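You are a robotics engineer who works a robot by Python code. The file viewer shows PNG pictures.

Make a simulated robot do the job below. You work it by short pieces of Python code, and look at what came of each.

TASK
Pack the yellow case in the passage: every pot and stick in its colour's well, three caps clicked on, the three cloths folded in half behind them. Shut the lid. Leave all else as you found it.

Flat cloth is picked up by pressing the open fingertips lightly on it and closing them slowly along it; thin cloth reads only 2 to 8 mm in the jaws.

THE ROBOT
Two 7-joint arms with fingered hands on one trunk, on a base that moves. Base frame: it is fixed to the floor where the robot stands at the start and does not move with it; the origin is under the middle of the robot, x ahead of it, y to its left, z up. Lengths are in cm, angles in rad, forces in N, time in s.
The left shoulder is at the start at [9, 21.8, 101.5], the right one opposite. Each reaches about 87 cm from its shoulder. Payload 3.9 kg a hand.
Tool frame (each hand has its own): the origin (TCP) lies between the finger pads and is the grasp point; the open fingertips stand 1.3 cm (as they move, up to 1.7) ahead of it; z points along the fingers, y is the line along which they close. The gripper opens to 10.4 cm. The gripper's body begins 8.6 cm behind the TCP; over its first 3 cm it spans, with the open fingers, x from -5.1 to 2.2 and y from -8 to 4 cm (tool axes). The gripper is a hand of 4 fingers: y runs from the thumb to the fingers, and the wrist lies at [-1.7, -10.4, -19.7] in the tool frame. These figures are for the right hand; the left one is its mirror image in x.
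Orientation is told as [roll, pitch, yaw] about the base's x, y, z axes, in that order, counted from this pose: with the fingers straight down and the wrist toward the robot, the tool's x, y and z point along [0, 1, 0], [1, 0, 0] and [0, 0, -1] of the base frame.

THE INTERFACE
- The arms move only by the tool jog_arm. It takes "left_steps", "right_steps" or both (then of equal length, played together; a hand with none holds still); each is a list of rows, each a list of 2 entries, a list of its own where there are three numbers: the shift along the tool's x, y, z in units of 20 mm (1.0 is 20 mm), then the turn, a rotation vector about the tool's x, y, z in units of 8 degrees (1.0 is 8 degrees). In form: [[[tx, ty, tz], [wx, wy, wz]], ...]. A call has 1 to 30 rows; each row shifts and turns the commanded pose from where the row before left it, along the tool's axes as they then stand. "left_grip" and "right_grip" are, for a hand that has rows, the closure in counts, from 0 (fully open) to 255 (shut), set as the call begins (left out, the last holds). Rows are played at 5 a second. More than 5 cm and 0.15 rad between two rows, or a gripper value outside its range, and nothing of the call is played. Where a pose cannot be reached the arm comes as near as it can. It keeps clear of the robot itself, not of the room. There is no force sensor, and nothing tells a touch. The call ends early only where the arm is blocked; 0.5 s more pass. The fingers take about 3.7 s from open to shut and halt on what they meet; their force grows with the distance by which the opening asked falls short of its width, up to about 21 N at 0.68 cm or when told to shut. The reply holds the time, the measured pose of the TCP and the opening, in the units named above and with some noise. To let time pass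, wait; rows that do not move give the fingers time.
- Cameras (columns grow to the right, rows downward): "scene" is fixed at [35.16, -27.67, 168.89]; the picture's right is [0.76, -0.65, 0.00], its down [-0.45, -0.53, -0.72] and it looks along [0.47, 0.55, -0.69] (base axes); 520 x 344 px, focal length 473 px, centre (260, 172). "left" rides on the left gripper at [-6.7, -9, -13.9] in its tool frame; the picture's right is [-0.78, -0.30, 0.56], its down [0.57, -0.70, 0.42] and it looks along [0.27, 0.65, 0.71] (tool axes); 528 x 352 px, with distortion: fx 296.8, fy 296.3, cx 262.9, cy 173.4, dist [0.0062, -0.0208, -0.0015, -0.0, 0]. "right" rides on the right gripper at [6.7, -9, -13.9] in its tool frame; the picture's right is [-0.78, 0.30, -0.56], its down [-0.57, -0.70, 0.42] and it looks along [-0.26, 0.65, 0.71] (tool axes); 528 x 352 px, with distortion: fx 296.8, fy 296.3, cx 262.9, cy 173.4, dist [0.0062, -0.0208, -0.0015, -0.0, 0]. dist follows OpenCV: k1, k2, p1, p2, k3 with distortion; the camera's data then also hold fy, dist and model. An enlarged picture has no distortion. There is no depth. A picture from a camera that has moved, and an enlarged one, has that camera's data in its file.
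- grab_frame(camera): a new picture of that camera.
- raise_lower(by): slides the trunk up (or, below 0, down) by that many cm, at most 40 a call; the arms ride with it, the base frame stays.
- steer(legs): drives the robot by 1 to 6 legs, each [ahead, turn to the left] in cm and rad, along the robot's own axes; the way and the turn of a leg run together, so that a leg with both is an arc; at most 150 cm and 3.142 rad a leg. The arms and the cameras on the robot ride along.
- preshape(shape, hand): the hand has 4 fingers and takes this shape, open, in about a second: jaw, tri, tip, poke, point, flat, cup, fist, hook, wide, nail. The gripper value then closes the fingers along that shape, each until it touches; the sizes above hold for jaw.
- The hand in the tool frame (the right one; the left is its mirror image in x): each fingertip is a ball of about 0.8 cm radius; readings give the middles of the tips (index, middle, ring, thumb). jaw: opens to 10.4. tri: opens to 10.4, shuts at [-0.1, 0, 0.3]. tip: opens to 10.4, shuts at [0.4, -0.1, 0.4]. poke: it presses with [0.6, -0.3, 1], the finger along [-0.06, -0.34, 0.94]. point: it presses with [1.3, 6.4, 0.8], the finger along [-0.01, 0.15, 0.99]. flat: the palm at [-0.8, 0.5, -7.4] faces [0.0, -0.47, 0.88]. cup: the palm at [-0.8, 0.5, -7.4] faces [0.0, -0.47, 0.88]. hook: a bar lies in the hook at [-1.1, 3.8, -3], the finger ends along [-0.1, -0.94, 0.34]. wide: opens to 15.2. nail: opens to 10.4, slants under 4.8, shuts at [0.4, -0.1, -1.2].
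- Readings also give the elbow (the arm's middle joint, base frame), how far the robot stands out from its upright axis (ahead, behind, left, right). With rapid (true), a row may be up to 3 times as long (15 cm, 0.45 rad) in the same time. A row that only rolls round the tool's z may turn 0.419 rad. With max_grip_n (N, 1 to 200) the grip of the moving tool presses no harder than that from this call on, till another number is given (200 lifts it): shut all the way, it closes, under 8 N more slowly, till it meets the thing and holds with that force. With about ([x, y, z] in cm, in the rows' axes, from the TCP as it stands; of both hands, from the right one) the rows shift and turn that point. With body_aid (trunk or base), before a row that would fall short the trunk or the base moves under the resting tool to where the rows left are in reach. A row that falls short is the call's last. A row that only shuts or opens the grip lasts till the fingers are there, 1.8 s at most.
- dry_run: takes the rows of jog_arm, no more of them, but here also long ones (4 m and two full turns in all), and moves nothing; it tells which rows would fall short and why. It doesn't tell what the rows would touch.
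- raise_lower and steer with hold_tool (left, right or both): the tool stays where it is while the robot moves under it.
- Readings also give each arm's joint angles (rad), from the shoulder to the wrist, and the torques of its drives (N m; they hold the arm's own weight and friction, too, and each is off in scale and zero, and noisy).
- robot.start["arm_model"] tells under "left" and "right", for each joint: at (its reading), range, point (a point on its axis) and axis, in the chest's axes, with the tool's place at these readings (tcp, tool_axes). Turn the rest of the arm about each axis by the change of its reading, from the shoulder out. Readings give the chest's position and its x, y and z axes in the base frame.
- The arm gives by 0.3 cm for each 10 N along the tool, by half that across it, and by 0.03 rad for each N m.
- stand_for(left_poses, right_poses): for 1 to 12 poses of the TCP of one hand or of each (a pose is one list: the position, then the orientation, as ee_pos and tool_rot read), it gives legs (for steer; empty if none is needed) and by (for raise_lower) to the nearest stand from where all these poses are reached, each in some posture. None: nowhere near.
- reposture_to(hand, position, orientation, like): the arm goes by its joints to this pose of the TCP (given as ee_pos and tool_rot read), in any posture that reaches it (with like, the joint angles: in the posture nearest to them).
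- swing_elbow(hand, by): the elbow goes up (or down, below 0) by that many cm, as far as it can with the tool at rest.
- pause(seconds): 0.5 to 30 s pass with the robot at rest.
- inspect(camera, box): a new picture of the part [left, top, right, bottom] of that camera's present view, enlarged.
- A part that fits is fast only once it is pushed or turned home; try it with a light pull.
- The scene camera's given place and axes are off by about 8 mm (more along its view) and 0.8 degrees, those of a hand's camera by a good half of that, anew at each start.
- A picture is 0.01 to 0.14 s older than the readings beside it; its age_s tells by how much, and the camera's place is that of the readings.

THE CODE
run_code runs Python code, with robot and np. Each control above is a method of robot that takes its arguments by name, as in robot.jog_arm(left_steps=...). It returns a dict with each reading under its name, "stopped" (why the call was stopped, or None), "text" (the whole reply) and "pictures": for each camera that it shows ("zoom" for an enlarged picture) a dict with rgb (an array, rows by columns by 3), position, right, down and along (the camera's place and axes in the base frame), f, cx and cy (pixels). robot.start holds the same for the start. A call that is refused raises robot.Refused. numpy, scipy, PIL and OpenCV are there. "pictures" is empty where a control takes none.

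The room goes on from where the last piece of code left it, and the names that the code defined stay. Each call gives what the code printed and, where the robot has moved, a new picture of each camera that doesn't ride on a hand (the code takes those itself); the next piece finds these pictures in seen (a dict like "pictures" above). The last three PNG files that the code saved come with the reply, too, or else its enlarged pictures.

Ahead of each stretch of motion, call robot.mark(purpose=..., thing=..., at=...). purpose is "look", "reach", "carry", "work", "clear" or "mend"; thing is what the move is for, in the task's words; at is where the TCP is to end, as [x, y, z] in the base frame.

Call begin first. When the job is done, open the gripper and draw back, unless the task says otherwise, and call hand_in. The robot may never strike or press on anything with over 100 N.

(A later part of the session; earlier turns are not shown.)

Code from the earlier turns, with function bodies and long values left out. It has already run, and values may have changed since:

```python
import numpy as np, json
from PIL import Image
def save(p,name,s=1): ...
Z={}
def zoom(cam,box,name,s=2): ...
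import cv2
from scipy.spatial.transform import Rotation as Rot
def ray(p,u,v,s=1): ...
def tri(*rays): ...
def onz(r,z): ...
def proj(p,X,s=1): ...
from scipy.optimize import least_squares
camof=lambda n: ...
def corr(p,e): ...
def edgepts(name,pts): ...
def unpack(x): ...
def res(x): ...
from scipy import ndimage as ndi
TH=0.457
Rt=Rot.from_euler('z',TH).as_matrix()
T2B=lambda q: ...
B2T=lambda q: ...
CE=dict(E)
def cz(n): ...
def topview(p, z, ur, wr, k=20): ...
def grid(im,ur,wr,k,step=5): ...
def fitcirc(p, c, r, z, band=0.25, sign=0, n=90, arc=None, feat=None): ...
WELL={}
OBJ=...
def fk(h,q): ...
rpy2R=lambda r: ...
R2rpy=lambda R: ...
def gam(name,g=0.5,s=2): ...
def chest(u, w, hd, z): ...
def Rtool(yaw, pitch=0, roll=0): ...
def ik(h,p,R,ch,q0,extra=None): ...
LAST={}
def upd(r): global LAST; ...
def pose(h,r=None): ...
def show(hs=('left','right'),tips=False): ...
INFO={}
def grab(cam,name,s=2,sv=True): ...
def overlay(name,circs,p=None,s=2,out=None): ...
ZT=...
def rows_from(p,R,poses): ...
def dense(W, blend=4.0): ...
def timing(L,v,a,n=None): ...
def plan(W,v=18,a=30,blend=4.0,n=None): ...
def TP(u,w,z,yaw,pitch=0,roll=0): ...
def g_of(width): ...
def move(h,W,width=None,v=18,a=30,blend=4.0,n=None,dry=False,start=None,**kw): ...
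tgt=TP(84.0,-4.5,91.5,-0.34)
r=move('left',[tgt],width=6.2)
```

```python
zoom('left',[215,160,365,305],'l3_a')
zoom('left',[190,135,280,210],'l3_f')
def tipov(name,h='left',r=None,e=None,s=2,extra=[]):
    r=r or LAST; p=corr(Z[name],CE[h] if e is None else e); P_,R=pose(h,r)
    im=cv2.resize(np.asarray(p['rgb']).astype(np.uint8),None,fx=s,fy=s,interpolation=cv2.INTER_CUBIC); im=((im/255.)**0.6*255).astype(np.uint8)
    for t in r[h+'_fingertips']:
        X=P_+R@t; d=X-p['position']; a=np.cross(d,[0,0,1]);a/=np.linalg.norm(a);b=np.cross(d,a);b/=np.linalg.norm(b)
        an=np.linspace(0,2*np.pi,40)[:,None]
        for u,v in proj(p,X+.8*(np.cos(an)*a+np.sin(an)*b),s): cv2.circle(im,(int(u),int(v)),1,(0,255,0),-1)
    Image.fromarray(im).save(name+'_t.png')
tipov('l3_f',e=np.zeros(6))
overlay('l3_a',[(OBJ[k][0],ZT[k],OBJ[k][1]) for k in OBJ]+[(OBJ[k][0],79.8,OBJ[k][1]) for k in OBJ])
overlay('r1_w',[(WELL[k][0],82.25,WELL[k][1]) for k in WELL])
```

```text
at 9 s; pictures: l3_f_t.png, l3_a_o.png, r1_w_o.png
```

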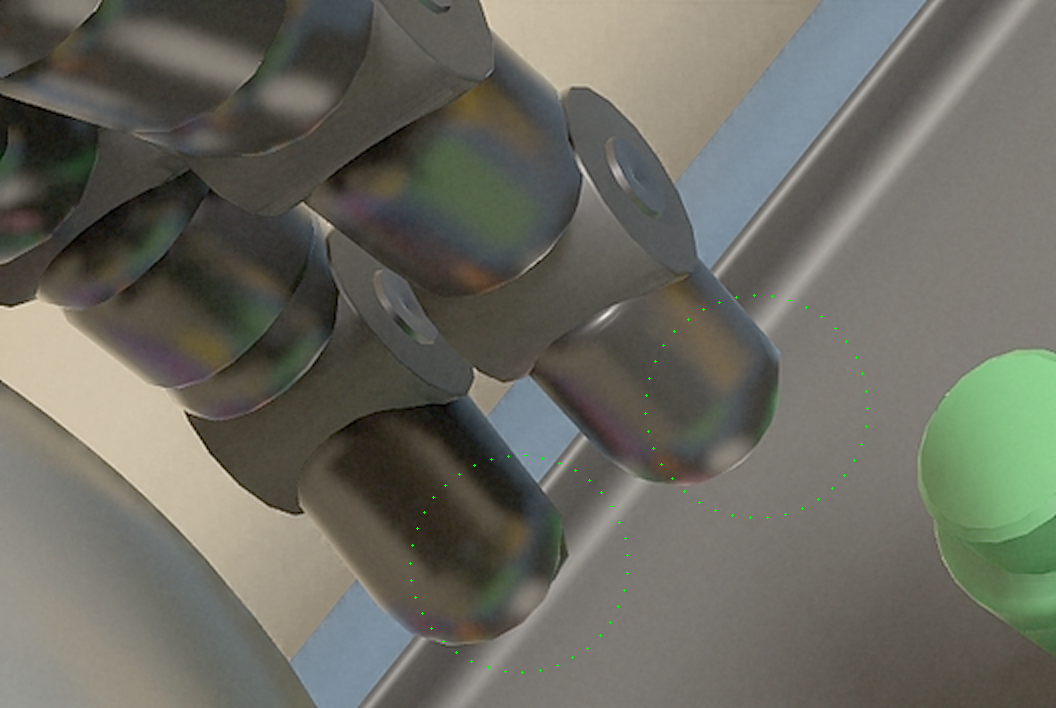

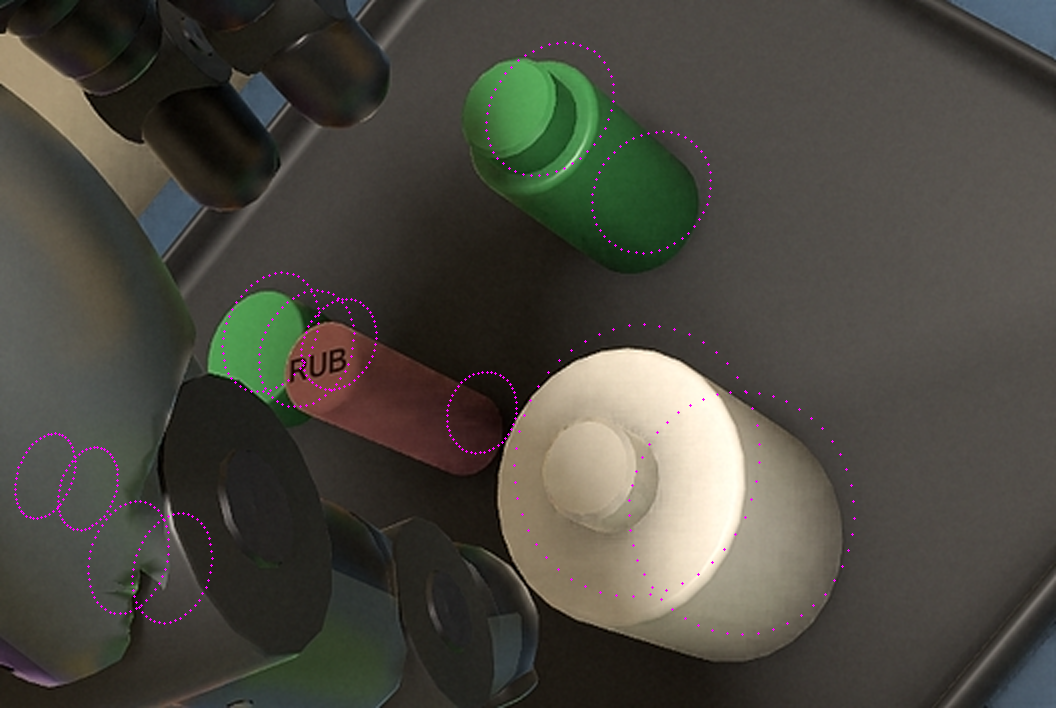

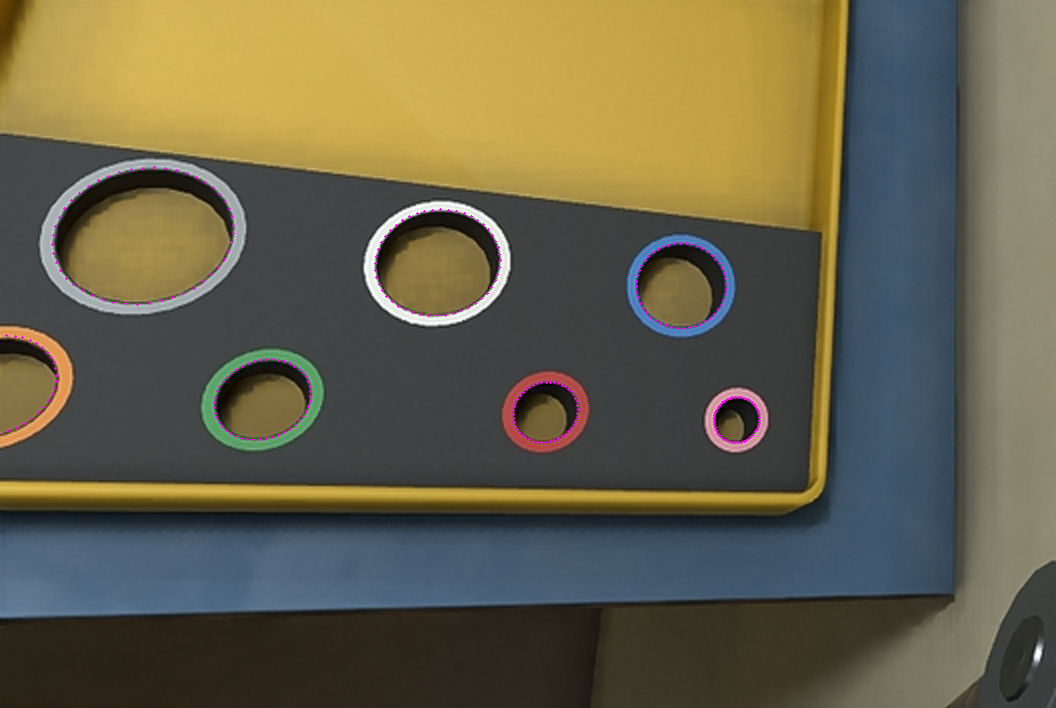

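```python
def crop_tip(name,h,r,e,box,s=6):
    p=corr(Z[name],e); P_,R=pose(h,r)
    im=cv2.resize(np.asarray(p['rgb']).astype(np.uint8),None,fx=s,fy=s,interpolation=cv2.INTER_CUBIC); im=((im/255.)**0.6*255).astype(np.uint8)
    for t in r[h+'_fingertips']:
        X=P_+R@t; d=X-p['position']; a=np.cross(d,[0,0,1]);a/=np.linalg.norm(a);b=np.cross(d,a);b/=np.linalg.norm(b)
        an=np.linspace(0,2*np.pi,40)[:,None]
        for u,v in proj(p,X+.8*(np.cos(an)*a+np.sin(an)*b),s): cv2.circle(im,(int(u),int(v)),1,(0,255,0),-1)
    return im[box[1]*s:box[3]*s,box[0]*s:box[2]*s]
a=crop_tip('left0','left',robot.start,np.zeros(6),[180,110,330,352],4)
b=crop_tip('right0','right',robot.start,np.zeros(6),[197,110,347,352],4)[:,::-1]
Image.fromarray(np.hstack([a,b])).save('cmp.png')
```

```text
at 9 s; pictures: cmp.png
```

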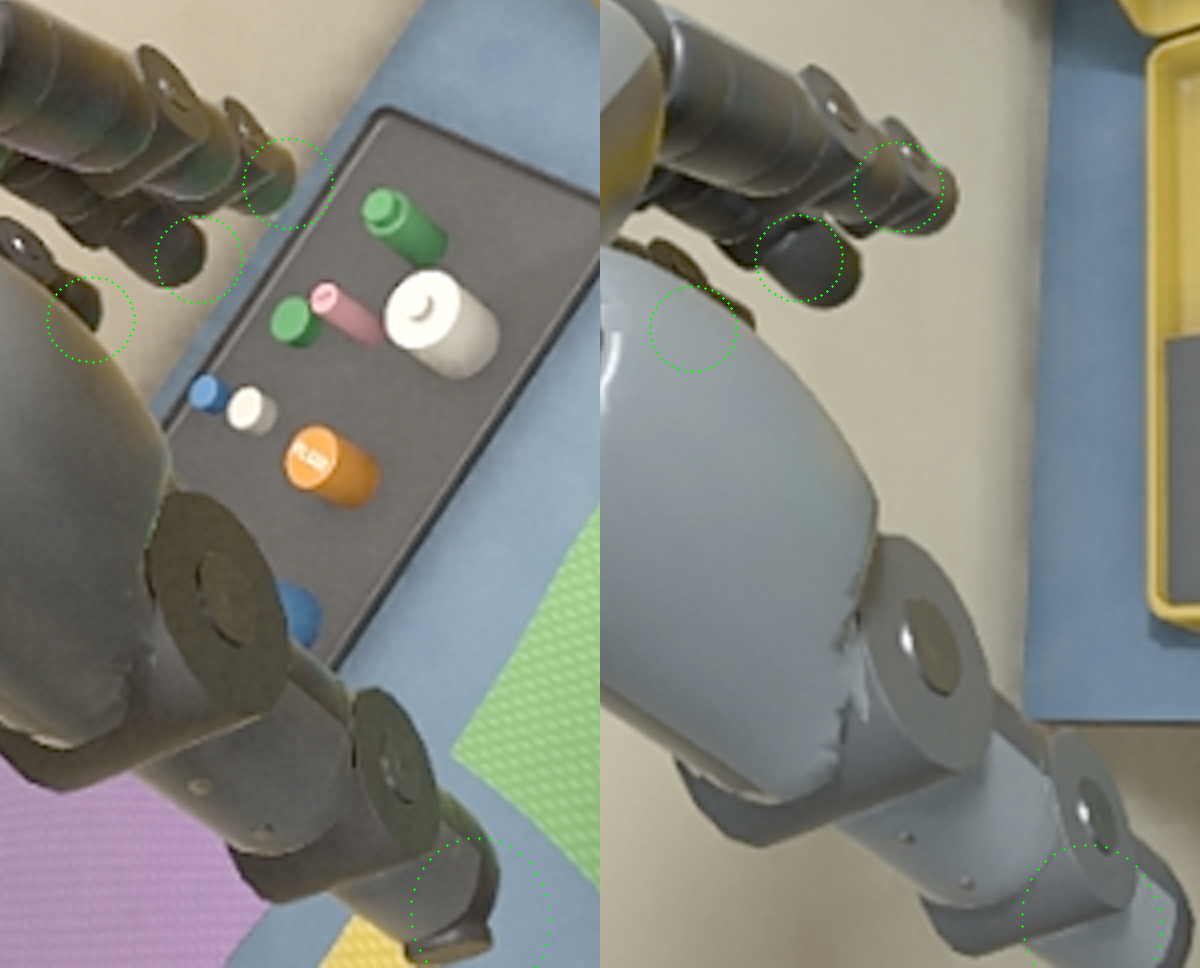

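```python
def rays(p,uv):
    uv=np.asarray(uv,float).reshape(-1,2); fy=p.get('fy',p['f'])
    if p.get('dist') is not None:
        K=np.array([[p['f'],0,p['cx']],[0,fy,p['cy']],[0,0,1.]]); n=cv2.undistortPoints(uv[:,None],K,np.array(p['dist'],float))[:,0]
    else: n=np.c_[(uv[:,0]-p['cx'])/p['f'],(uv[:,1]-p['cy'])/fy]
    return np.c_[n,np.ones(len(n))]
def edges(p,c,r,z,band=0.2,sign=0,n=48,arc=None,its=3,minq=2.0):
    img=np.asarray(p['rgb']).astype(float); c=np.array(c,float); r0=r
    for it in range(its):
        an=np.linspace(0,2*np.pi,n,endpoint=False) if arc is None else np.linspace(*arc,n)
        rs=r+np.linspace(-band,band,41); pts=[];px=[]
        for a in an:
            Q=np.c_[c[0]+rs*np.cos(a),c[1]+rs*np.sin(a),np.full(41,z)]; uv=proj(p,Q@Rt.T)
            if uv.min()<1 or uv[:,0].max()>img.shape[1]-2 or uv[:,1].max()>img.shape[0]-2: continue
            v=np.stack([ndi.map_coordinates(img[...,j],[uv[:,1],uv[:,0]],order=1) for j in range(3)],1)
            v=ndi.gaussian_filter1d(v,2,axis=0,order=1,mode='nearest')
            gq=np.linalg.norm(v,axis=1) if sign==0 else sign*v.sum(1); i=np.argmax(gq)
            if 1<i<39 and gq[i]>minq*0.3: pts.append(Q[i,:2]);px.append(uv[i])
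        if len(pts)<8: return None
        pts=np.array(pts);px=np.array(px)
        s=least_squares(lambda x:np.r_[np.linalg.norm(pts-x[:2],axis=1)-x[2],(x[2]-r0)*(0.5 if arc is None else 3)],[*c,r],loss='cauchy',f_scale=0.03)
        c,r=s.x[:2],s.x[2]
    ok=np.abs(s.fun[:-1])<0.06
    return dict(c=c,r=r,px=px[ok],n=int(ok.sum()))
ED=[]  # (circle, picture, normalised rays)
def addedge(k,pic,px2,r,z,sign=0,band=.2,arc=None):
    p=cz(pic); c=B2T(onz(ray(p,*px2,2),z))[:2] if len(px2)==2 else px2[:2]
    e=edges(p,c,r,z,band,sign,arc=arc)
    if e is None or e['n']<15: print('fail',k,pic); return
    ED.append((k,pic,rays(Z[pic],e['px']))); return e
man={'s_a':{'white':(401,470),'green':(634,352),'pink':(418,268),'orange':(74,331),'gcap':(435,223),'wcap':(223,180),'bcap':(260,86),'nwhite':(399,444),'ngreen':(634,327)},
's_b':{'blue':(280,456),'red':(435,236),'grey':(525,127),'orange':(622,516),'wcap':(782,354),'bcap':(822,253),'nblue':(274,431)},
'l_a':{'white':(644,279),'pink':(460,257),'orange':(437,554),'gcap':(397,296),'wcap':(312,461),'bcap':(236,431),'ngreen':(563,86)},
'l2_a':{'white':(781,262),'green':(733,101),'pink':(617,198),'orange':(568,407),'gcap':(517,184),'wcap':(433,286),'bcap':(367,242),'blue':(442,574),'red':(327,428),'grey':(245,357),'ngreen':(727,95),'nblue':(435,570)},
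'l3_a':{'white':(621,486),'green':(535,127),'pink':(324,368),'nwhite':(589,468),'ngreen':(509,108)}}
RR={k:OBJ[k][1] for k in OBJ}; RR.update(nwhite=.78,ngreen=.98,nblue=.6); ZT.update(nwhite=85.1,ngreen=85.15,nblue=85.05)
for pic in man:
    for k,a in man[pic].items():
        e=addedge(k,pic,a,RR[k],ZT[k],band=.15)
for k in WELL:
    RR['W'+k]=WELL[k][1]; ZT['W'+k]=82.25
    for pic in ['r_w','r1_w','l_w','l1_w']:
        addedge('W'+k,pic,[*WELL[k][0],0],WELL[k][1],82.25,1,.35)
print([(k,p,len(n)) for k,p,n in ED])
TIPS=[('left0',robot.start,0,(244.0,154.2),.1),('left0',robot.start,1,(221.8,171.8),.1),('left0',robot.start,3,(289.5,333.2),.25),('l3_f',INFO['l3'],0,(339,191.5),.1),('l3_f',INFO['l3'],1,(231,272.5),.1),
('right0',robot.start,0,(267.3,159.2),.1),('right0',robot.start,1,(291.5,177),.1)]
print(INFO['l3'].keys())
```

```text
fail Wblue l_w
fail Wblue l1_w
fail Wgreen l_w
fail Wgreen l1_w
fail Wred l_w
fail Wred l1_w
fail Wpink l_w
fail Wpink l1_w
fail Worange r_w
[('white', 's_a', 47), ('green', 's_a', 31), ('pink', 's_a', 39), ('orange', 's_a', 40), ('gcap', 's_a', 43), ('wcap', 's_a', 47), ('bcap', 's_a', 48), ('nwhite', 's_a', 41), ('ngreen', 's_a', 44), ('blue', 's_b', 42), ('red', 's_b', 43), ('grey', 's_b', 43), ('orange', 's_b', 43), ('wcap', 's_b', 48), ('bcap', 's_b', 48), ('nblue', 's_b', 35), ('white', 'l_a', 48), ('pink', 'l_a', 44), ('orange', 'l_a', 44), ('gcap', 'l_a', 48), ('wcap', 'l_a', 48), ('bcap', 'l_a', 48), ('ngreen', 'l_a', 44), ('white', 'l2_a', 48), ('green', 'l2_a', 46), ('pink', 'l2_a', 48), ('orange', 'l2_a', 45), ('gcap', 'l2_a', 48), ('wcap', 'l2_a', 48), ('bcap', 'l2_a', 48), ('blue', 'l2_a', 45), ('red', 'l2_a', 47), ('grey', 'l2_a', 48), ('ngreen', 'l2_a', 32), ('nblue', 'l2_a', 39), ('white', 'l3_a', 47), ('green', 'l3_a',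 31), ('pink', 'l3_a', 34), ('nwhite', 'l3_a', 38), ('ngreen', 'l3_a', 43), ('Wgrey', 'r_w', 48), ('Wgrey', 'r1_w', 48), ('Wgrey', 'l_w', 48), ('Wgrey', 'l1_w', 48), ('Wwhite', 'r_w', 48), ('Wwhite', 'r1_w', 48), ('Wwhite', 'l_w', 31), ('Wwhite', 'l1_w', 41), ('Wblue', 'r_w', 48), ('Wblue', 'r1_w', 48), ('Wgreen', 'r_w', 48), ('Wgreen', 'r1_w', 48), ('Wred', 'r_w', 48), ('Wred', 'r1_w', 48), ('Wpink', 'r_w', 48), ('Wpink', 'r1_w', 48), ('Worange', 'r1_w', 21), ('Worange', 'l_w', 27), ('Worange', 'l1_w', 38)]
dict_keys(['stopped', 'text', 'taken'])
at 9 s; pictures: none, as the robot has not moved
```

```python
R3=dict(LAST); TIPS=[(a,(R3 if a=='l3_f' else b),c,d,e) for a,b,c,d,e in TIPS]
def viewof(pic):
    if pic[0]=='s': return None
    t=pic.split('_')[0]
    return {'l':'l0','r':'r0','left0':'l0','right0':'r0'}.get(t,t)
def grp(v): return {'l0':'L0','l1':'L0','l2':'L0','r0':'R0','r1':'R0','r2':'R0'}.get(v,v.upper())
def BA(ED,x0=None,verbose=True,post=(.2,.004)):
    circ=sorted(set(k for k,_,_ in ED)); views=sorted(set(viewof(p) for _,p,_ in ED)-{None}); groups=sorted(set(grp(v) for v in views))
    idx={};n=0
    for k in ['scene','left','right']+views+groups: idx[k]=slice(n,n+6);n+=6
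    for k in circ: idx['c'+k]=slice(n,n+4);n+=4
    x=np.zeros(n)
    for c in CE: x[idx[c]]=CE[c]
    for k in circ:
        kk=k.split('@')[0]
        _,pic,N=[e for e in ED if e[0]==k][0]; p=cz(pic); D=N@np.array([p['right'],p['down'],p['along']]); Q=B2T(p['position']+D*((ZT[kk]-p['position'][2])/D[:,2])[:,None])
        s=least_squares(lambda c:np.linalg.norm(Q[:,:2]-c,axis=1)-RR[kk],Q[:,:2].mean(0)); x[idx['c'+k]]=[*s.x,ZT[kk],RR[kk]]
    def cam(x,pic):
        v=viewof(pic); e=x[idx[camof(pic)]]
        if v: e=e+x[idx[v]]+x[idx[grp(v)]]
        return corr(Z[pic],e)
    def res(x):
        r=[x[idx['scene']]/[.6,.6,1,.011,.011,.011],x[idx['left']]/[.4,.4,.4,.007,.007,.007],x[idx['right']]/[.4,.4,.4,.007,.007,.007]]
        for v in views: r.append(x[idx[v]]/[.04,.04,.04,.001,.001,.001])
        for g_ in groups: r.append(x[idx[g_]]/([post[0]]*3+[post[1]]*3))
        cams={p:cam(x,p) for p in set(p for _,p,_ in ED)}
        for k,pic,N in ED:
            p=cams[pic]; c=x[idx['c'+k]]; D=N@np.array([p['right'],p['down'],p['along']])
            Q=B2T(p['position']+D*((c[2]-p['position'][2])/D[:,2])[:,None]); d=np.linalg.norm(Q[:,:2]-c[:2],axis=1)-c[3]
            sg=(0.015 if k[0]=='W' else 0.035)*np.sqrt(len(N)/4); r.append(d/sg)
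        for pic,rd,i,uv,sg in TIPS:
            h=camof(pic); P_,R=pose(h,rd); o,d=ray(corr(Z[pic],x[idx[h]]),*uv); r.append(np.cross(P_+R@rd[h+'_fingertips'][i]-o,d)/sg)
        W=[k for k in circ if k[0]=='W']
        r.append(np.array([(x[idx['c'+k]][2]-x[idx['c'+W[0]]][2])/0.01 for k in W]))
        for a,b,sg in [('wcap','bcap',.03),('wcap','gcap',.03),('white','blue',.05),('white','green',.05),('nwhite','ngreen',.05),('nwhite','nblue',.05)]:
            r.append([(x[idx['c'+a]][2]-x[idx['c'+b]][2])/sg])
        for a in('white','green','blue'): r.append((x[idx['c'+a]][:2]-x[idx['cn'+a]][:2])/.02)
        return np.concatenate(r)
    s=least_squares(res,x,x_scale='jac',max_nfev=15); sd=np.sqrt(np.diag(np.linalg.inv(s.jac.T@s.jac)))
    out={k:s.x[v] for k,v in idx.items()}
    if verbose:
        print('cost',s.cost)
        for k in ['scene','left','right']+groups: print(k,np.round(out[k],4).tolist(),np.round(sd[idx[k]],3).tolist())
        for k in circ: print(k,out['c'+k],sd[idx['c'+k]])
    return out
B=BA(ED)
```

```text
cost 71.04141936679925
scene [0.0485, -0.3171, -0.0658, 0.003, 0.0129, -0.0169] [0.333, 0.309, 0.32, 0.003, 0.003, 0.003]
left [0.5007, 0.0827, -0.5638, -0.0026, 0.0033, 0.0019] [0.091, 0.093, 0.223, 0.004, 0.004, 0.004]
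right [0.422, -0.1571, 0.1681, 0.0016, -0.0041, -0.0083] [0.117, 0.112, 0.267, 0.004, 0.004, 0.004]
L0 [0.0105, -0.0033, -0.0968, -0.0001, -0.0002, -0.0003] [0.141, 0.146, 0.149, 0.003, 0.003, 0.003]
L3 [0.1157, -0.1449, -0.1181, 0.0009, 0.001, 0.0008] [0.153, 0.149, 0.16, 0.004, 0.004, 0.003]
R0 [-0.2323, -0.0209, 0.0725, 0.0004, -0.0043, -0.0027] [0.165, 0.168, 0.186, 0.003, 0.003, 0.004]
Wblue [ 57.18 -48.49  82.43   2.01] [0.23 0.21 0.31 0.01]
Wgreen [ 51.08 -33.55  82.43   1.52] [0.2  0.17 0.31 0.01]
Wgrey [ 57.05 -28.49  82.43   2.72] [0.21 0.16 0.31 0.01]
Worange [ 51.03 -25.55  82.43   1.77] [0.19 0.15 0.31 0.01]
Wpink [ 51.22 -51.55  82.43   1.02] [0.23 0.22 0.31 0.01]
Wred [ 51.14 -43.55  82.43   1.26] [0.22 0.19 0.31 0.01]
Wwhite [ 57.13 -38.5   82.43   2.32] [0.22 0.18 0.31 0.01]
bcap [96.11  6.23 81.53  1.  ] [0.25 0.17 0.29 0.01]
blue [82.21 12.7  84.6   1.83] [0.21 0.15 0.27 0.01]
gcap [93.58 -0.29 81.53  1.36] [0.25 0.17 0.29 0.01]
green [89.09 -8.1  84.63  1.33] [0.23 0.17 0.27 0.01]
grey [94.7  13.68 83.96  2.53] [0.25 0.17 0.29 0.02]
nblue [82.2  12.69 85.44  0.58] [0.21 0.15 0.27 0.01]
ngreen [89.09 -8.1  85.48  0.97] [0.23 0.17 0.26 0.01]
nwhite [83.3  -4.65 85.46  0.78] [0.22 0.16 0.26 0.01]
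orange [84.13  4.81 84.27  1.59] [0.22 0.15 0.27 0.01]
pink [88.81 -2.33 85.22  0.85] [0.23 0.16 0.27 0.01]
red [89.04 12.58 85.65  1.07] [0.23 0.16 0.28 0.01]
wcap [92.52  5.41 81.53  1.19] [0.24 0.17 0.29 0.01]
white [83.3  -4.65 84.6   2.14] [0.22 0.16 0.26 0.01]
at 9 s; pictures: none, as the robot has not moved
```

```python
def adopt(B):
    for c in CE: CE[c]=B[c]
    for k in B:
        if k[0]=='c' and '@' not in k: POS[k[1:]]=B[k][:2].copy(); ZT[k[1:]]=B[k][2]; RR[k[1:]]=B[k][3]
POS={}; adopt(B)
def meas(pic,k,c=None,z=None,arc=None,sign=None,band=.25,its=4):
    p=cz(pic); c=POS[k] if c is None else c; z=ZT[k] if z is None else z
    e=edges(p,c,RR[k],z,band,(1 if k[0]=='W' else 0) if sign is None else sign,arc=arc,its=its,n=72)
    if e is None: print(k,'not found'); return None
    cam=B2T(p['position']); s=RR[k]/e['r']; Xr=cam+(np.r_[e['c'],z]-cam)*s
    print(f"{k}: at z={z:.2f} c={e['c']} r={e['r']:.3f} n={e['n']} | by radius {Xr}")
    e['Xr']=Xr; return e
for k in('white','green','pink','nwhite','ngreen'): meas('l3_a',k)
print(cz('l3_a')['position']@Rt)
```

```text
white: at z=84.60 c=[83.33 -4.44] r=2.123 n=67 | by radius [83.43 -4.41 84.41]
green: at z=84.63 c=[89.07 -7.87] r=1.337 n=40 | by radius [88.98 -7.87 84.74]
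pink: at z=85.22 c=[88.8  -2.13] r=0.845 n=49 | by radius [88.82 -2.13 85.2 ]
nwhite: at z=85.46 c=[83.33 -4.42] r=0.775 n=59 | by radius [83.37 -4.4  85.38]
ngreen: at z=85.48 c=[89.08 -7.88] r=0.968 n=64 | by radius [89.19 -7.88 85.35]
[ 72.51  -8.23 105.41]
at 9 s; pictures: none, as the robot has not moved
```

```python
def tcp_for(c,z,yaw,off=(0.05,0.1)):
    R=Rtool(yaw); return (T2B([c[0],c[1],z])-R@[off[0],off[1],0],R)
def grip(h,val,n=1,**kw):
    return upd(robot.jog_arm(**{h+'_steps':[[[0,0,0],[0,0,0]]]*n,h+'_grip':val},**kw))
tgt=tcp_for([83.35,-4.42],84.3,-0.34)
robot.mark(purpose='reach',thing='white pot',at=tgt[0].tolist())
move('left',[tgt],v=10); show(['left'],True)
zoom('left',[190,140,350,300],'l4_a')
grip('left',255,max_grip_n=10); show(['left'],True)
zoom('left',[190,140,350,300],'l5_a');
```

```text
left T [83.25 -4.36 84.38] rpy [-0.001, -0.003, -0.345] w 6.24 elb [ 54.84  30.2  105.88] q [0.85, 0.977, -1.101, 1.911, 0.634, -1.073, 1.056]
   tips [[-1.01, 3.9, 0.43], [1.18, 3.98, 0.36], [3.02, -0.73, -5.37], [0.0, -3.96, 0.26]] tq [13.05, 6.0, 9.97, 4.04, -1.44, 0.49, 0.04]
t 10.8 chest [ 20.89  -6.72 114.75] hd 0.296
left T [83.24 -4.37 84.39] rpy [-0.001, -0.003, -0.345] w 3.56 elb [ 54.84  30.2  105.88] q [0.85, 0.977, -1.101, 1.911, 0.635, -1.073, 1.058]
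   tips [[-0.88, 2.54, 0.39], [1.12, 2.41, 0.37], [3.03, -0.65, -5.53], [0.02, -2.86, 0.28]] tq [12.93, 6.11, 10.01, 4.02, -1.52, 0.5, 0.03]
t 12.3 chest [ 20.89  -6.72 114.75] hd 0.296
at 12 s; pictures: scene, l4_a.png, l5_a.png
```

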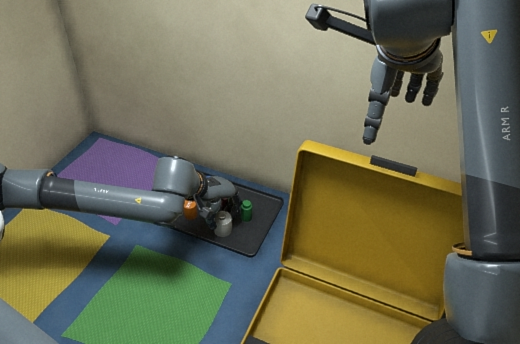

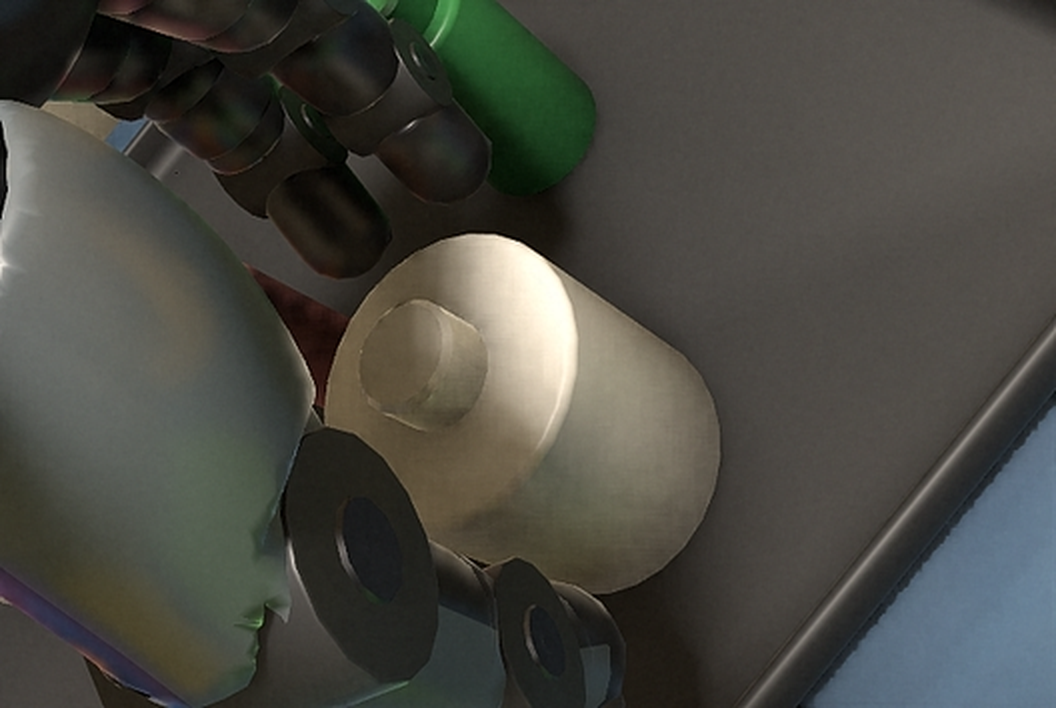

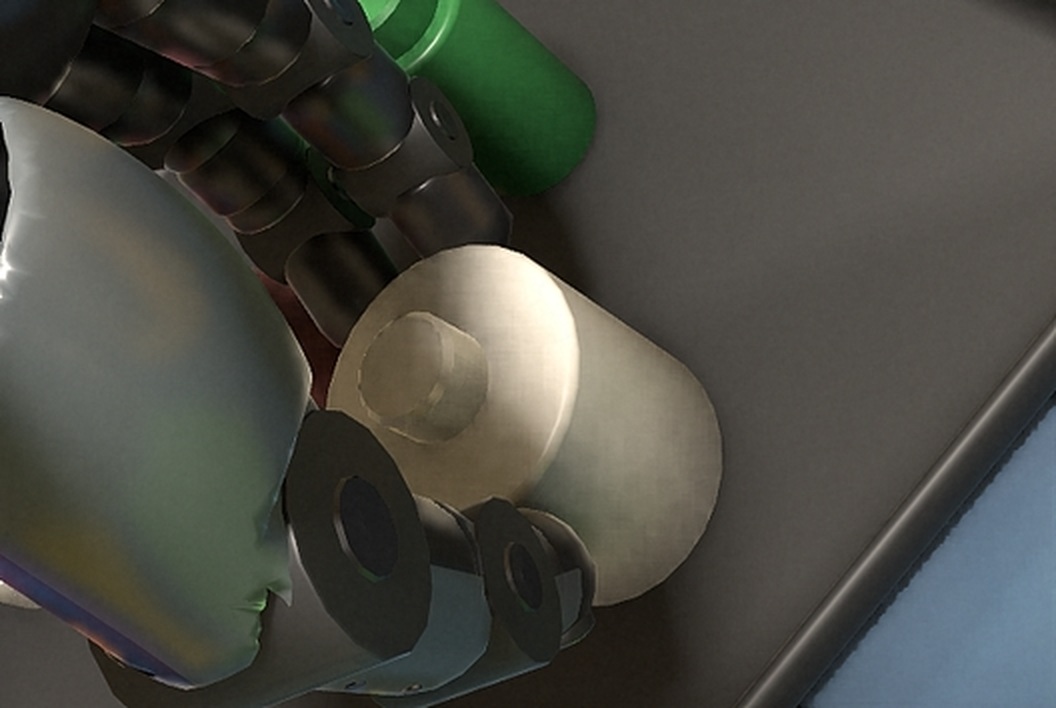

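```python
def cyl_contour(p,top,ax,r,h,parts='tsb',fil=0.08):
    # top: centre of the top (base frame), ax: unit axis up. returns 3D points and their tangents
    cam=np.array(p['position']); v=cam-top; v=v-(v@ax)*ax; dist=np.linalg.norm(v); e1=v/dist; e2=np.cross(ax,e1)
    a0=np.arccos(r/dist); P_=[];T_=[]
    def ring(c,an,rr):
        for a in an: P_.append(c+rr*(np.cos(a)*e1+np.sin(a)*e2)); T_.append(-np.sin(a)*e1+np.cos(a)*e2)
    if 't' in parts: ring(top-ax*fil*0.3,np.linspace(a0+.1,2*np.pi-a0-.1,30),r-fil*0.3)
    if 'n' in parts: ring(top-ax*fil*0.3,np.linspace(-a0+.1,a0-.1,24),r-fil*0.3)
    if 'b' in parts: ring(top-ax*(h-fil*0.3),np.linspace(-a0+.1,a0-.1,30),r-fil*0.3)
    if 's' in parts:
        for sg in(1,-1):
            for t in np.linspace(.12,.88,14): P_.append(top-ax*h*t+r*(np.cos(a0)*e1+sg*np.sin(a0)*e2)); T_.append(ax)
    return np.array(P_),np.array(T_)
def fitcyl(pic,top,r,h,parts='tsb',free='xyz',bands=(14,8,4,3),ax=None,draw=True,mask=None,tilt_sd=0.03,zsd=0.3,fil=0.08,skip=None):
    p=cz(pic); img=np.asarray(p['rgb']).astype(float); img=ndi.gaussian_filter(255*(img/255)**0.6,(0.8,0.8,0))
    ax0=np.array([0,0,1.]) if ax is None else np.array(ax); x=np.zeros(7)
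    sd=np.array([2,2,zsd if 'z' in free else 1e-4,*([tilt_sd]*2 if 'a' in free else [1e-5]*2),.3 if 'r' in free else 1e-4,.5 if 'h' in free else 1e-4])
    def model(x):
        a=ax0+[x[3],x[4],0]; return cyl_contour(p,np.array(top)+x[:3],a/np.linalg.norm(a),r+x[5],h+x[6],parts,fil)
    for band in bands:
        X,T=model(x); uv=proj(p,X); t=proj(p,X+T*.01)-uv; t/=np.linalg.norm(t,axis=1)[:,None]; nr=np.c_[-t[:,1],t[:,0]]
        ss=np.arange(-band,band+.01,.25); obs=[];ok=[]
        for i in range(len(uv)):
            L=uv[i]+ss[:,None]*nr[i]
            v=np.stack([ndi.map_coordinates(img[...,j],[L[:,1],L[:,0]],order=1,mode='nearest') for j in range(3)],1)
            gq=np.linalg.norm(ndi.gaussian_filter1d(v,2,axis=0,order=1,mode='nearest'),axis=1)*4
            j=np.argmax(gq*np.exp(-.5*(ss/band)**2)); obs.append(L[j])
            ok.append(1<j<len(ss)-2 and gq[j]>2.0 and 0<L[j,0]<img.shape[1] and 0<L[j,1]<img.shape[0] and (skip is None or not skip(*(L[j]*2))))
        obs=np.array(obs);ok=np.array(ok)
        f=lambda y:np.r_[(((proj(p,model(y*sd)[0])-obs)*nr).sum(1)/0.8)[ok],y]
        s=least_squares(f,x/sd,loss='cauchy',f_scale=max(1,band/4)); x=s.x*sd
    inl=np.abs(s.fun[:-7])<1.5
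    if draw:
        im=cv2.resize((255*(np.asarray(p['rgb'])/255)**0.7).astype(np.uint8),None,fx=2,fy=2,interpolation=cv2.INTER_CUBIC)
        for u,v in proj(p,model(x)[0],2): cv2.circle(im,(int(round(u)),int(round(v))),2,(255,0,255),-1)
        Image.fromarray(im).save(pic+'_f.png'); global LASTIM; LASTIM=im
    a=ax0+[x[3],x[4],0];a/=np.linalg.norm(a); tp=np.array(top)+x[:3]
    return dict(top=tp,ax=a,r=r+x[5],h=h+x[6],bot=tp-a*(h+x[6]),inl=(int(inl.sum()),len(uv)))
def rep(f,h='left',r=None):
    P_,R=pose(h,r); print('top T',B2T(f['top']),'bot T',B2T(f['bot']),'ax',np.round(B2T(f['ax']),3).tolist(),'r %.3f h %.3f'%(f['r'],f['h']),f['inl'],'| tool top',R.T@(f['top']-P_),'bot',R.T@(f['bot']-P_))
f=fitcyl('l4_a',T2B([83.35,-4.42,84.55]),2.15,4.4,'tnsb','xyzh');rep(f)
f=fitcyl('l4_a',T2B([83.35,-4.42,84.55]),2.15,4.4,'tnsb','xyzha');rep(f)
f=fitcyl('l3_a',T2B([83.35,-4.42,84.55]),2.15,4.4,'tnsb','xyzh');rep(f)
f=fitcyl('l5_a',T2B([83.2,-4.35,84.55]),2.15,4.4,'tnsb','xyzha');rep(f)
def tipcirc(h='left'):
    t=np.array(LAST[h+'_fingertips'])[[0,1,3]]; s=least_squares(lambda x:np.linalg.norm(t[:,:2]-x[:2],axis=1)-x[2],[0,0,2]); return s.x
print(tipcirc())
```

```text
top T [83.31 -4.43 84.58] bot T [83.31 -4.43 80.23] ax [-0.0, -0.0, 1.0] r 2.150 h 4.354 (93, 112) | tool top [-0.04  0.09 -0.19] bot [-0.03  0.07  4.16]
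top T [83.38 -4.44 84.5 ] bot T [83.41 -4.39 80.04] ax [-0.008, -0.01, 1.0] r 2.150 h 4.460 (93, 112) | tool top [-0.02  0.15 -0.11] bot [0.04 0.15 4.35]
top T [83.38 -4.42 84.53] bot T [83.38 -4.42 80.13] ax [-0.0, -0.0, 1.0] r 2.150 h 4.405 (111, 112) | tool top [-0.    0.14 -0.14] bot [0.   0.13 4.26]
top T [83.15 -4.34 84.58] bot T [83.17 -4.32 80.22] ax [-0.002, -0.005, 1.0] r 2.150 h 4.362 (83, 112) | tool top [-0.01 -0.09 -0.19] bot [ 0.02 -0.1   4.17]
[-0.05 -0.1   2.76]
at 12 s; pictures: l4_a_f.png, l3_a_f.png, l5_a_f.png
```

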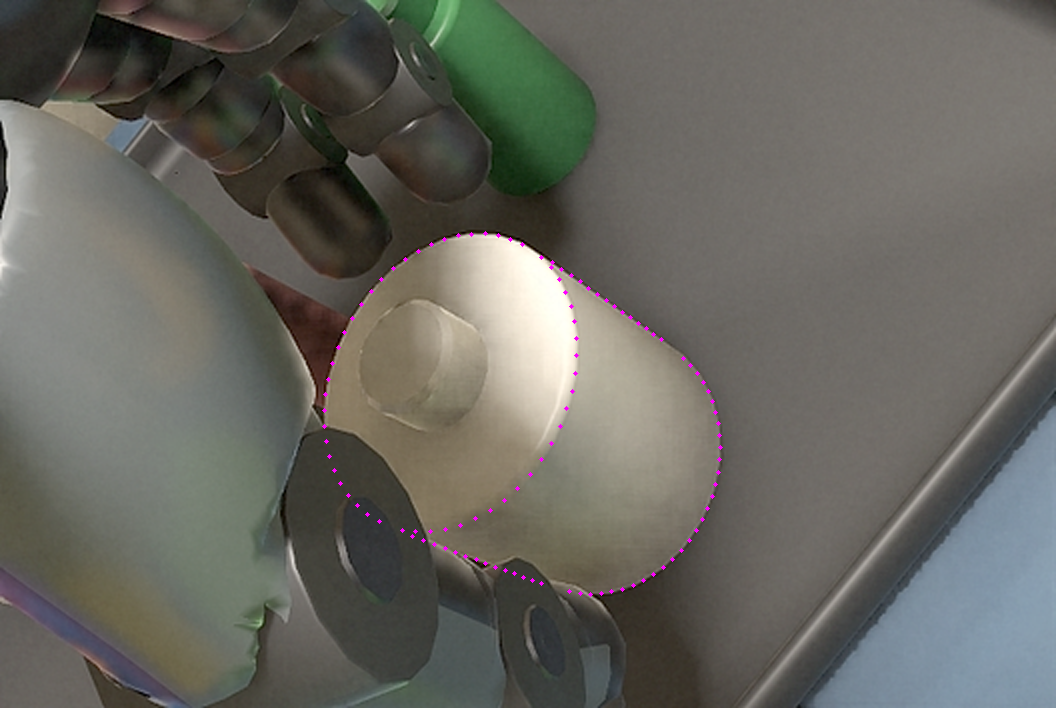

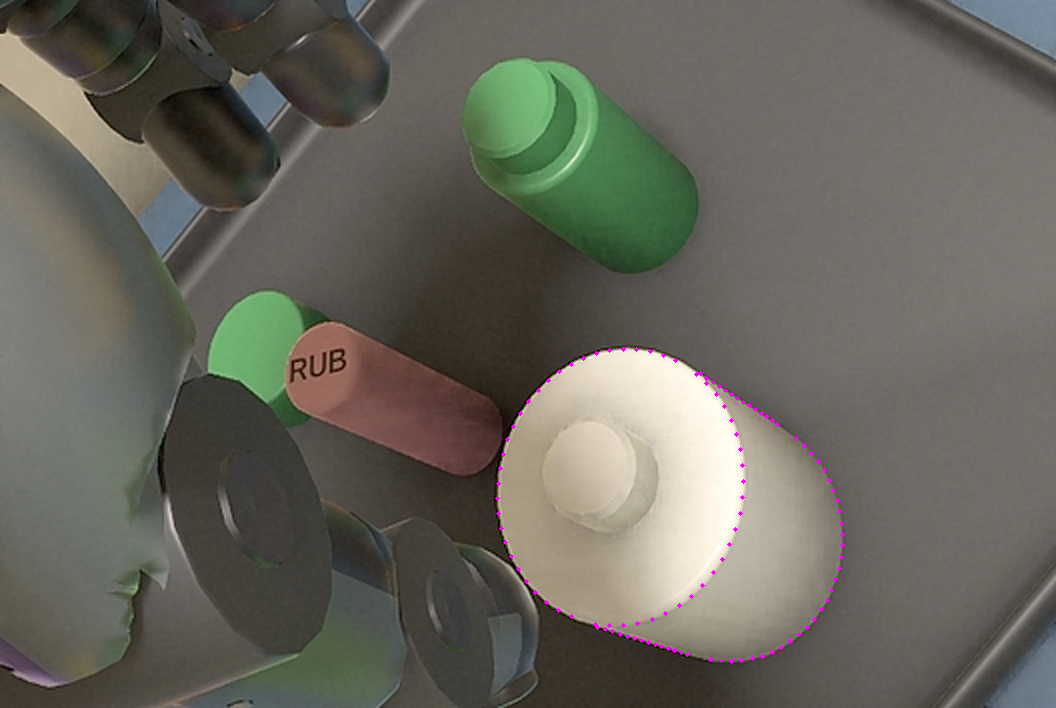

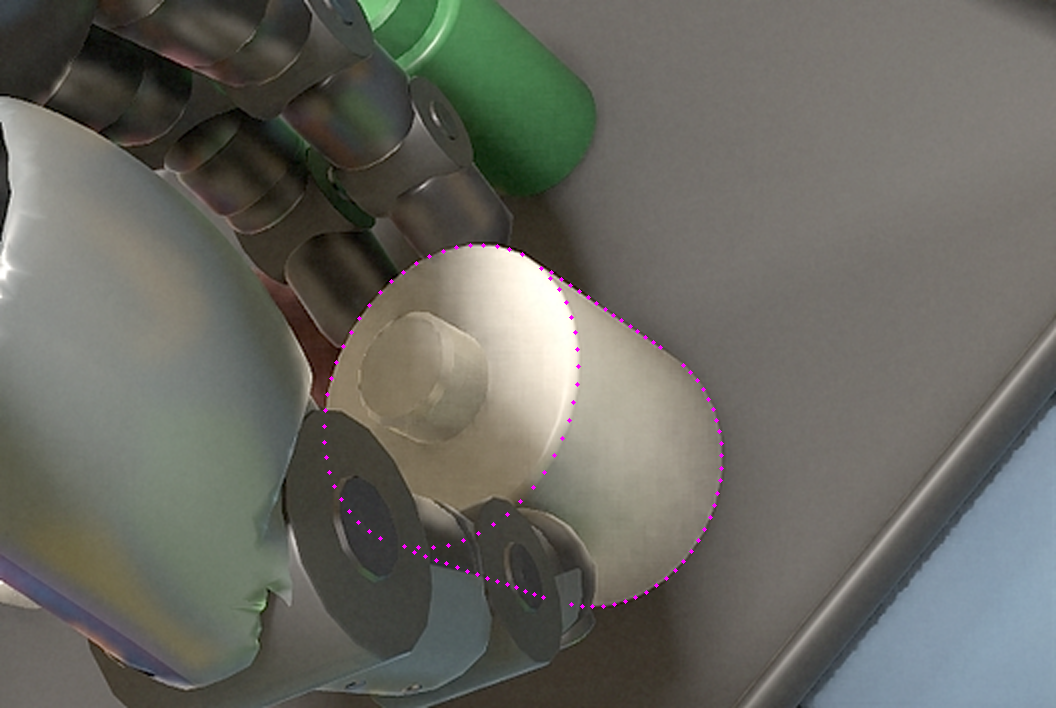

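```python
def up(h,z,dx=0,dy=0):
    p,R=pose(h); q=p.copy(); q[2]=z; return (q+T2B([dx,dy,0]),R)
tgt=tcp_for(POS['Wwhite'],87.9,-1.1,(0,-.1))
W=[up('left',92.5),tcp_for(POS['Wwhite']+[1,1],92.5,-1.1),tgt]
print(move('left',W,dry=True)['text'][:200])
robot.mark(purpose='carry',thing='white pot',at=tgt[0].tolist())
move('left',W,blend=[5,4]); show(['left'],True)
grab('left','l6'); zoom('left',[190,110,400,320],'l6_a')
overlay('l6',[(POS[k],ZT[k],RR[k]) for k in POS if k[0]=='W'])
```

```text
every row is in reach
left fingertips at the last pose, as now bent (base frame): [[69.8, -11.6, 87.7], [71.0, -10.0, 87.7], [69.6, -6.6, 93.6], [66.1, -7.7, 87.8]]
left T [ 57.16 -38.66  88.03] rpy [-0.005, -0.006, -1.099] w 3.38 elb [ 59.17   6.1  105.21] q [1.215, 0.188, -1.36, 1.782, 0.675, -1.173, 0.962]
   tips [[-0.93, 2.33, 0.45], [1.12, 2.41, 0.37], [3.07, -0.56, -6.39], [-0.01, -2.78, 0.25]] tq [11.53, 1.2, 10.17, 4.7, -1.52, 0.58, 0.04]
t 16.5 chest [ 20.89  -6.73 114.6 ] hd 0.296
at 17 s; pictures: scene, l6.png, l6_a.png, l6_o.png
```

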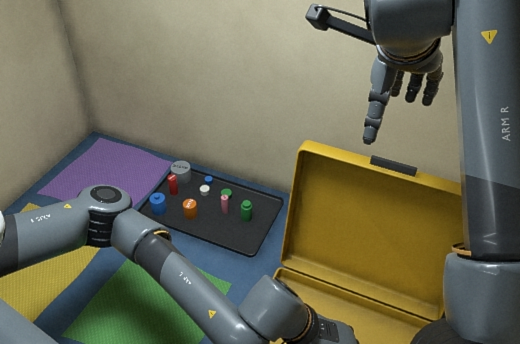

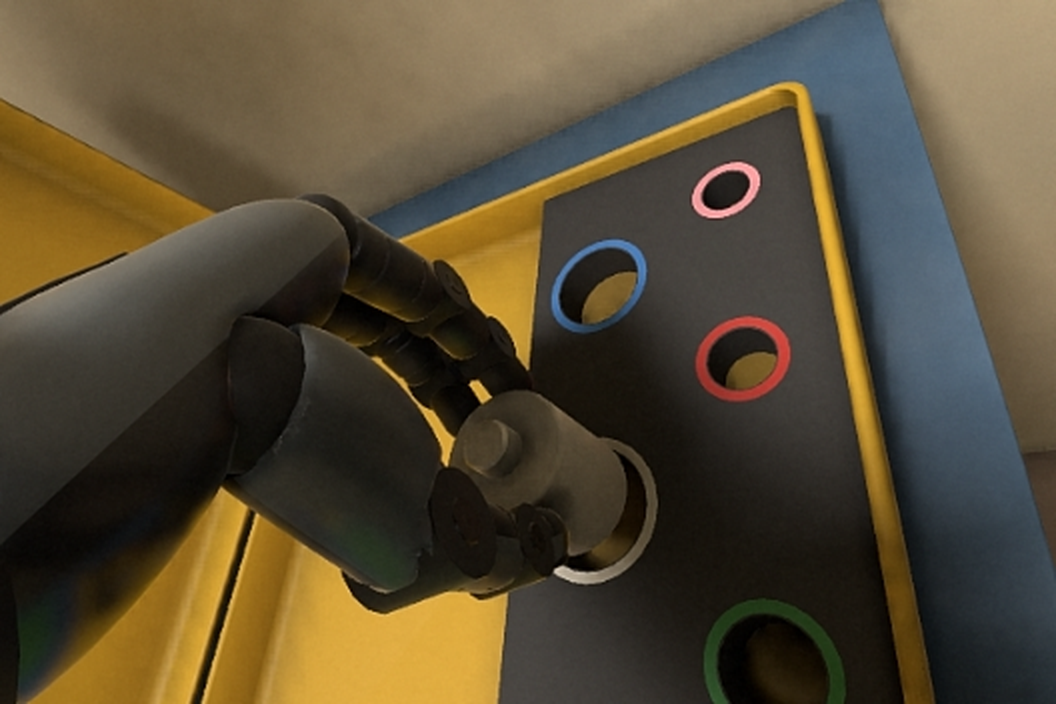

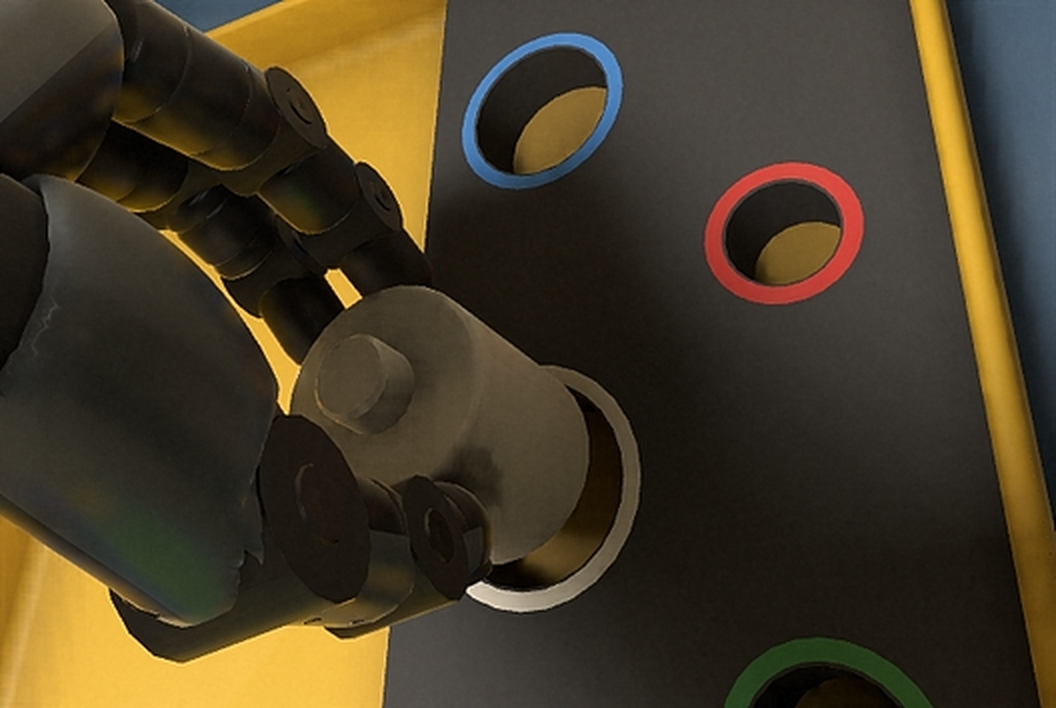

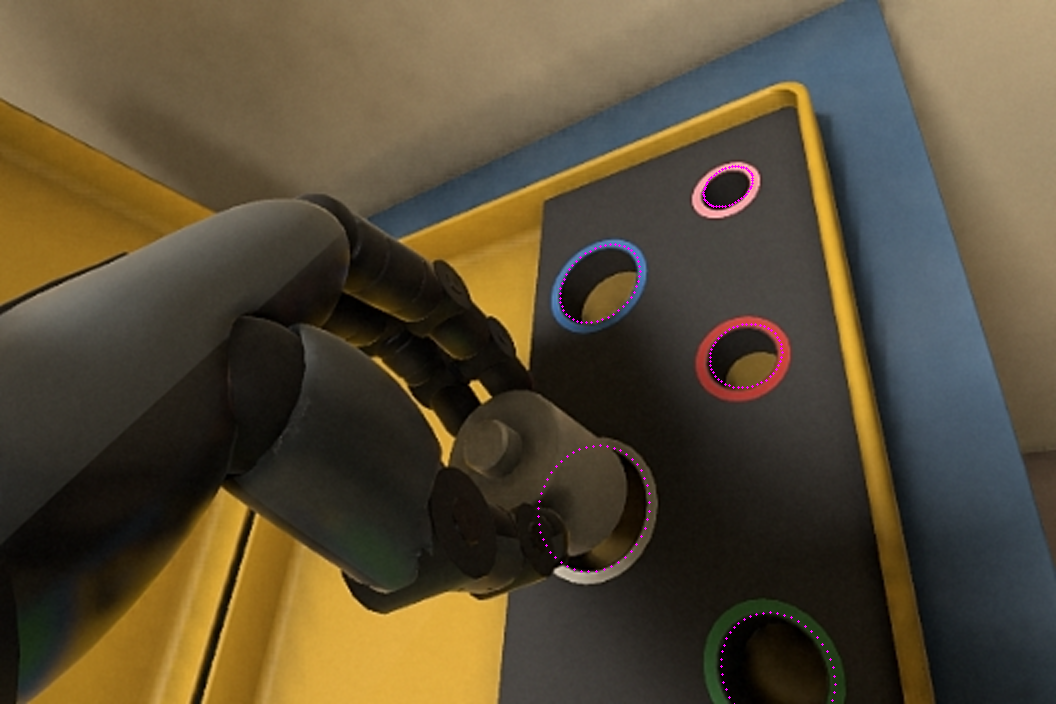

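```python
def fitwells(pics,ks,arcs={},verbose=True):
    data=[]
    for pic in pics:
        p=cz(pic)
        for k in ks:
            e=edges(p,POS['W'+k],RR['W'+k],ZT['W'+k],.3,1,arc=arcs.get(k),its=3,n=60)
            if e is not None and e['n']>=14: data.append((k,p,rays(p,e['px'])@np.array([p['right'],p['down'],p['along']])))
    c0=np.mean([POS['W'+k] for k,_,_ in data],0)
    def cen(k,x):
        d=POS['W'+k]-c0; return np.r_[POS['W'+k]+x[:2]+x[3]*np.array([-d[1],d[0]]),ZT['W'+k]+x[2]+x[4]*d[0]+x[5]*d[1]]
    def f(x):
        r=[x/[1,1,.3,.008,.005,.005]]
        for k,p,D in data:
            c=cen(k,x); Q=B2T(p['position']+D*((c[2]-p['position'][2])/D[:,2])[:,None]); r.append((np.linalg.norm(Q[:,:2]-c[:2],axis=1)-RR['W'+k])/.04)
        return np.concatenate(r)
    s=least_squares(f,np.zeros(6),loss='cauchy',x_scale=[1,1,1,.01,.01,.01])
    if verbose: print('wells',[(k,len(D)) for k,_,D in data],np.round(s.x,3).tolist(),'rms',np.round(np.median(np.abs(s.fun[6:]))*.04,3))
    return {k[1:]:cen(k[1:],s.x) for k in POS if k[0]=='W'}
WW=fitwells(['l6','l6_a'],['blue','red','pink','green']);print(WW['white'])
meas('l6_a','Wwhite',z=WW['white'][2],arc=(1.6,4.2))
P_,R=pose('left'); f=fitcyl('l6_a',P_+R@[0,-.1,-.19],2.15,4.38,'tnsb','xyza',bands=(10,6,4,3));rep(f);print(tipcirc())
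```

```text
wells [('blue', 50), ('red', 60), ('pink', 60), ('green', 37), ('blue', 58), ('red', 59), ('green', 15)] [0.151, 0.017, -0.15, -0.002, -0.002, -0.002] rms 0.016
[ 57.28 -38.49  82.26]
Wwhite: at z=82.26 c=[ 57.29 -38.51] r=2.322 n=72 | by radius [ 57.26 -38.5   82.3 ]
top T [ 57.18 -38.71  88.17] bot T [ 57.12 -38.6   83.8 ] ax [0.014, -0.024, 1.0] r 2.150 h 4.380 (85, 112) | tool top [-0.    0.06 -0.14] bot [ 0.01 -0.09  4.23]
[ 0.19 -0.11  2.68]
at 17 s; pictures: l6_a_f.png
```

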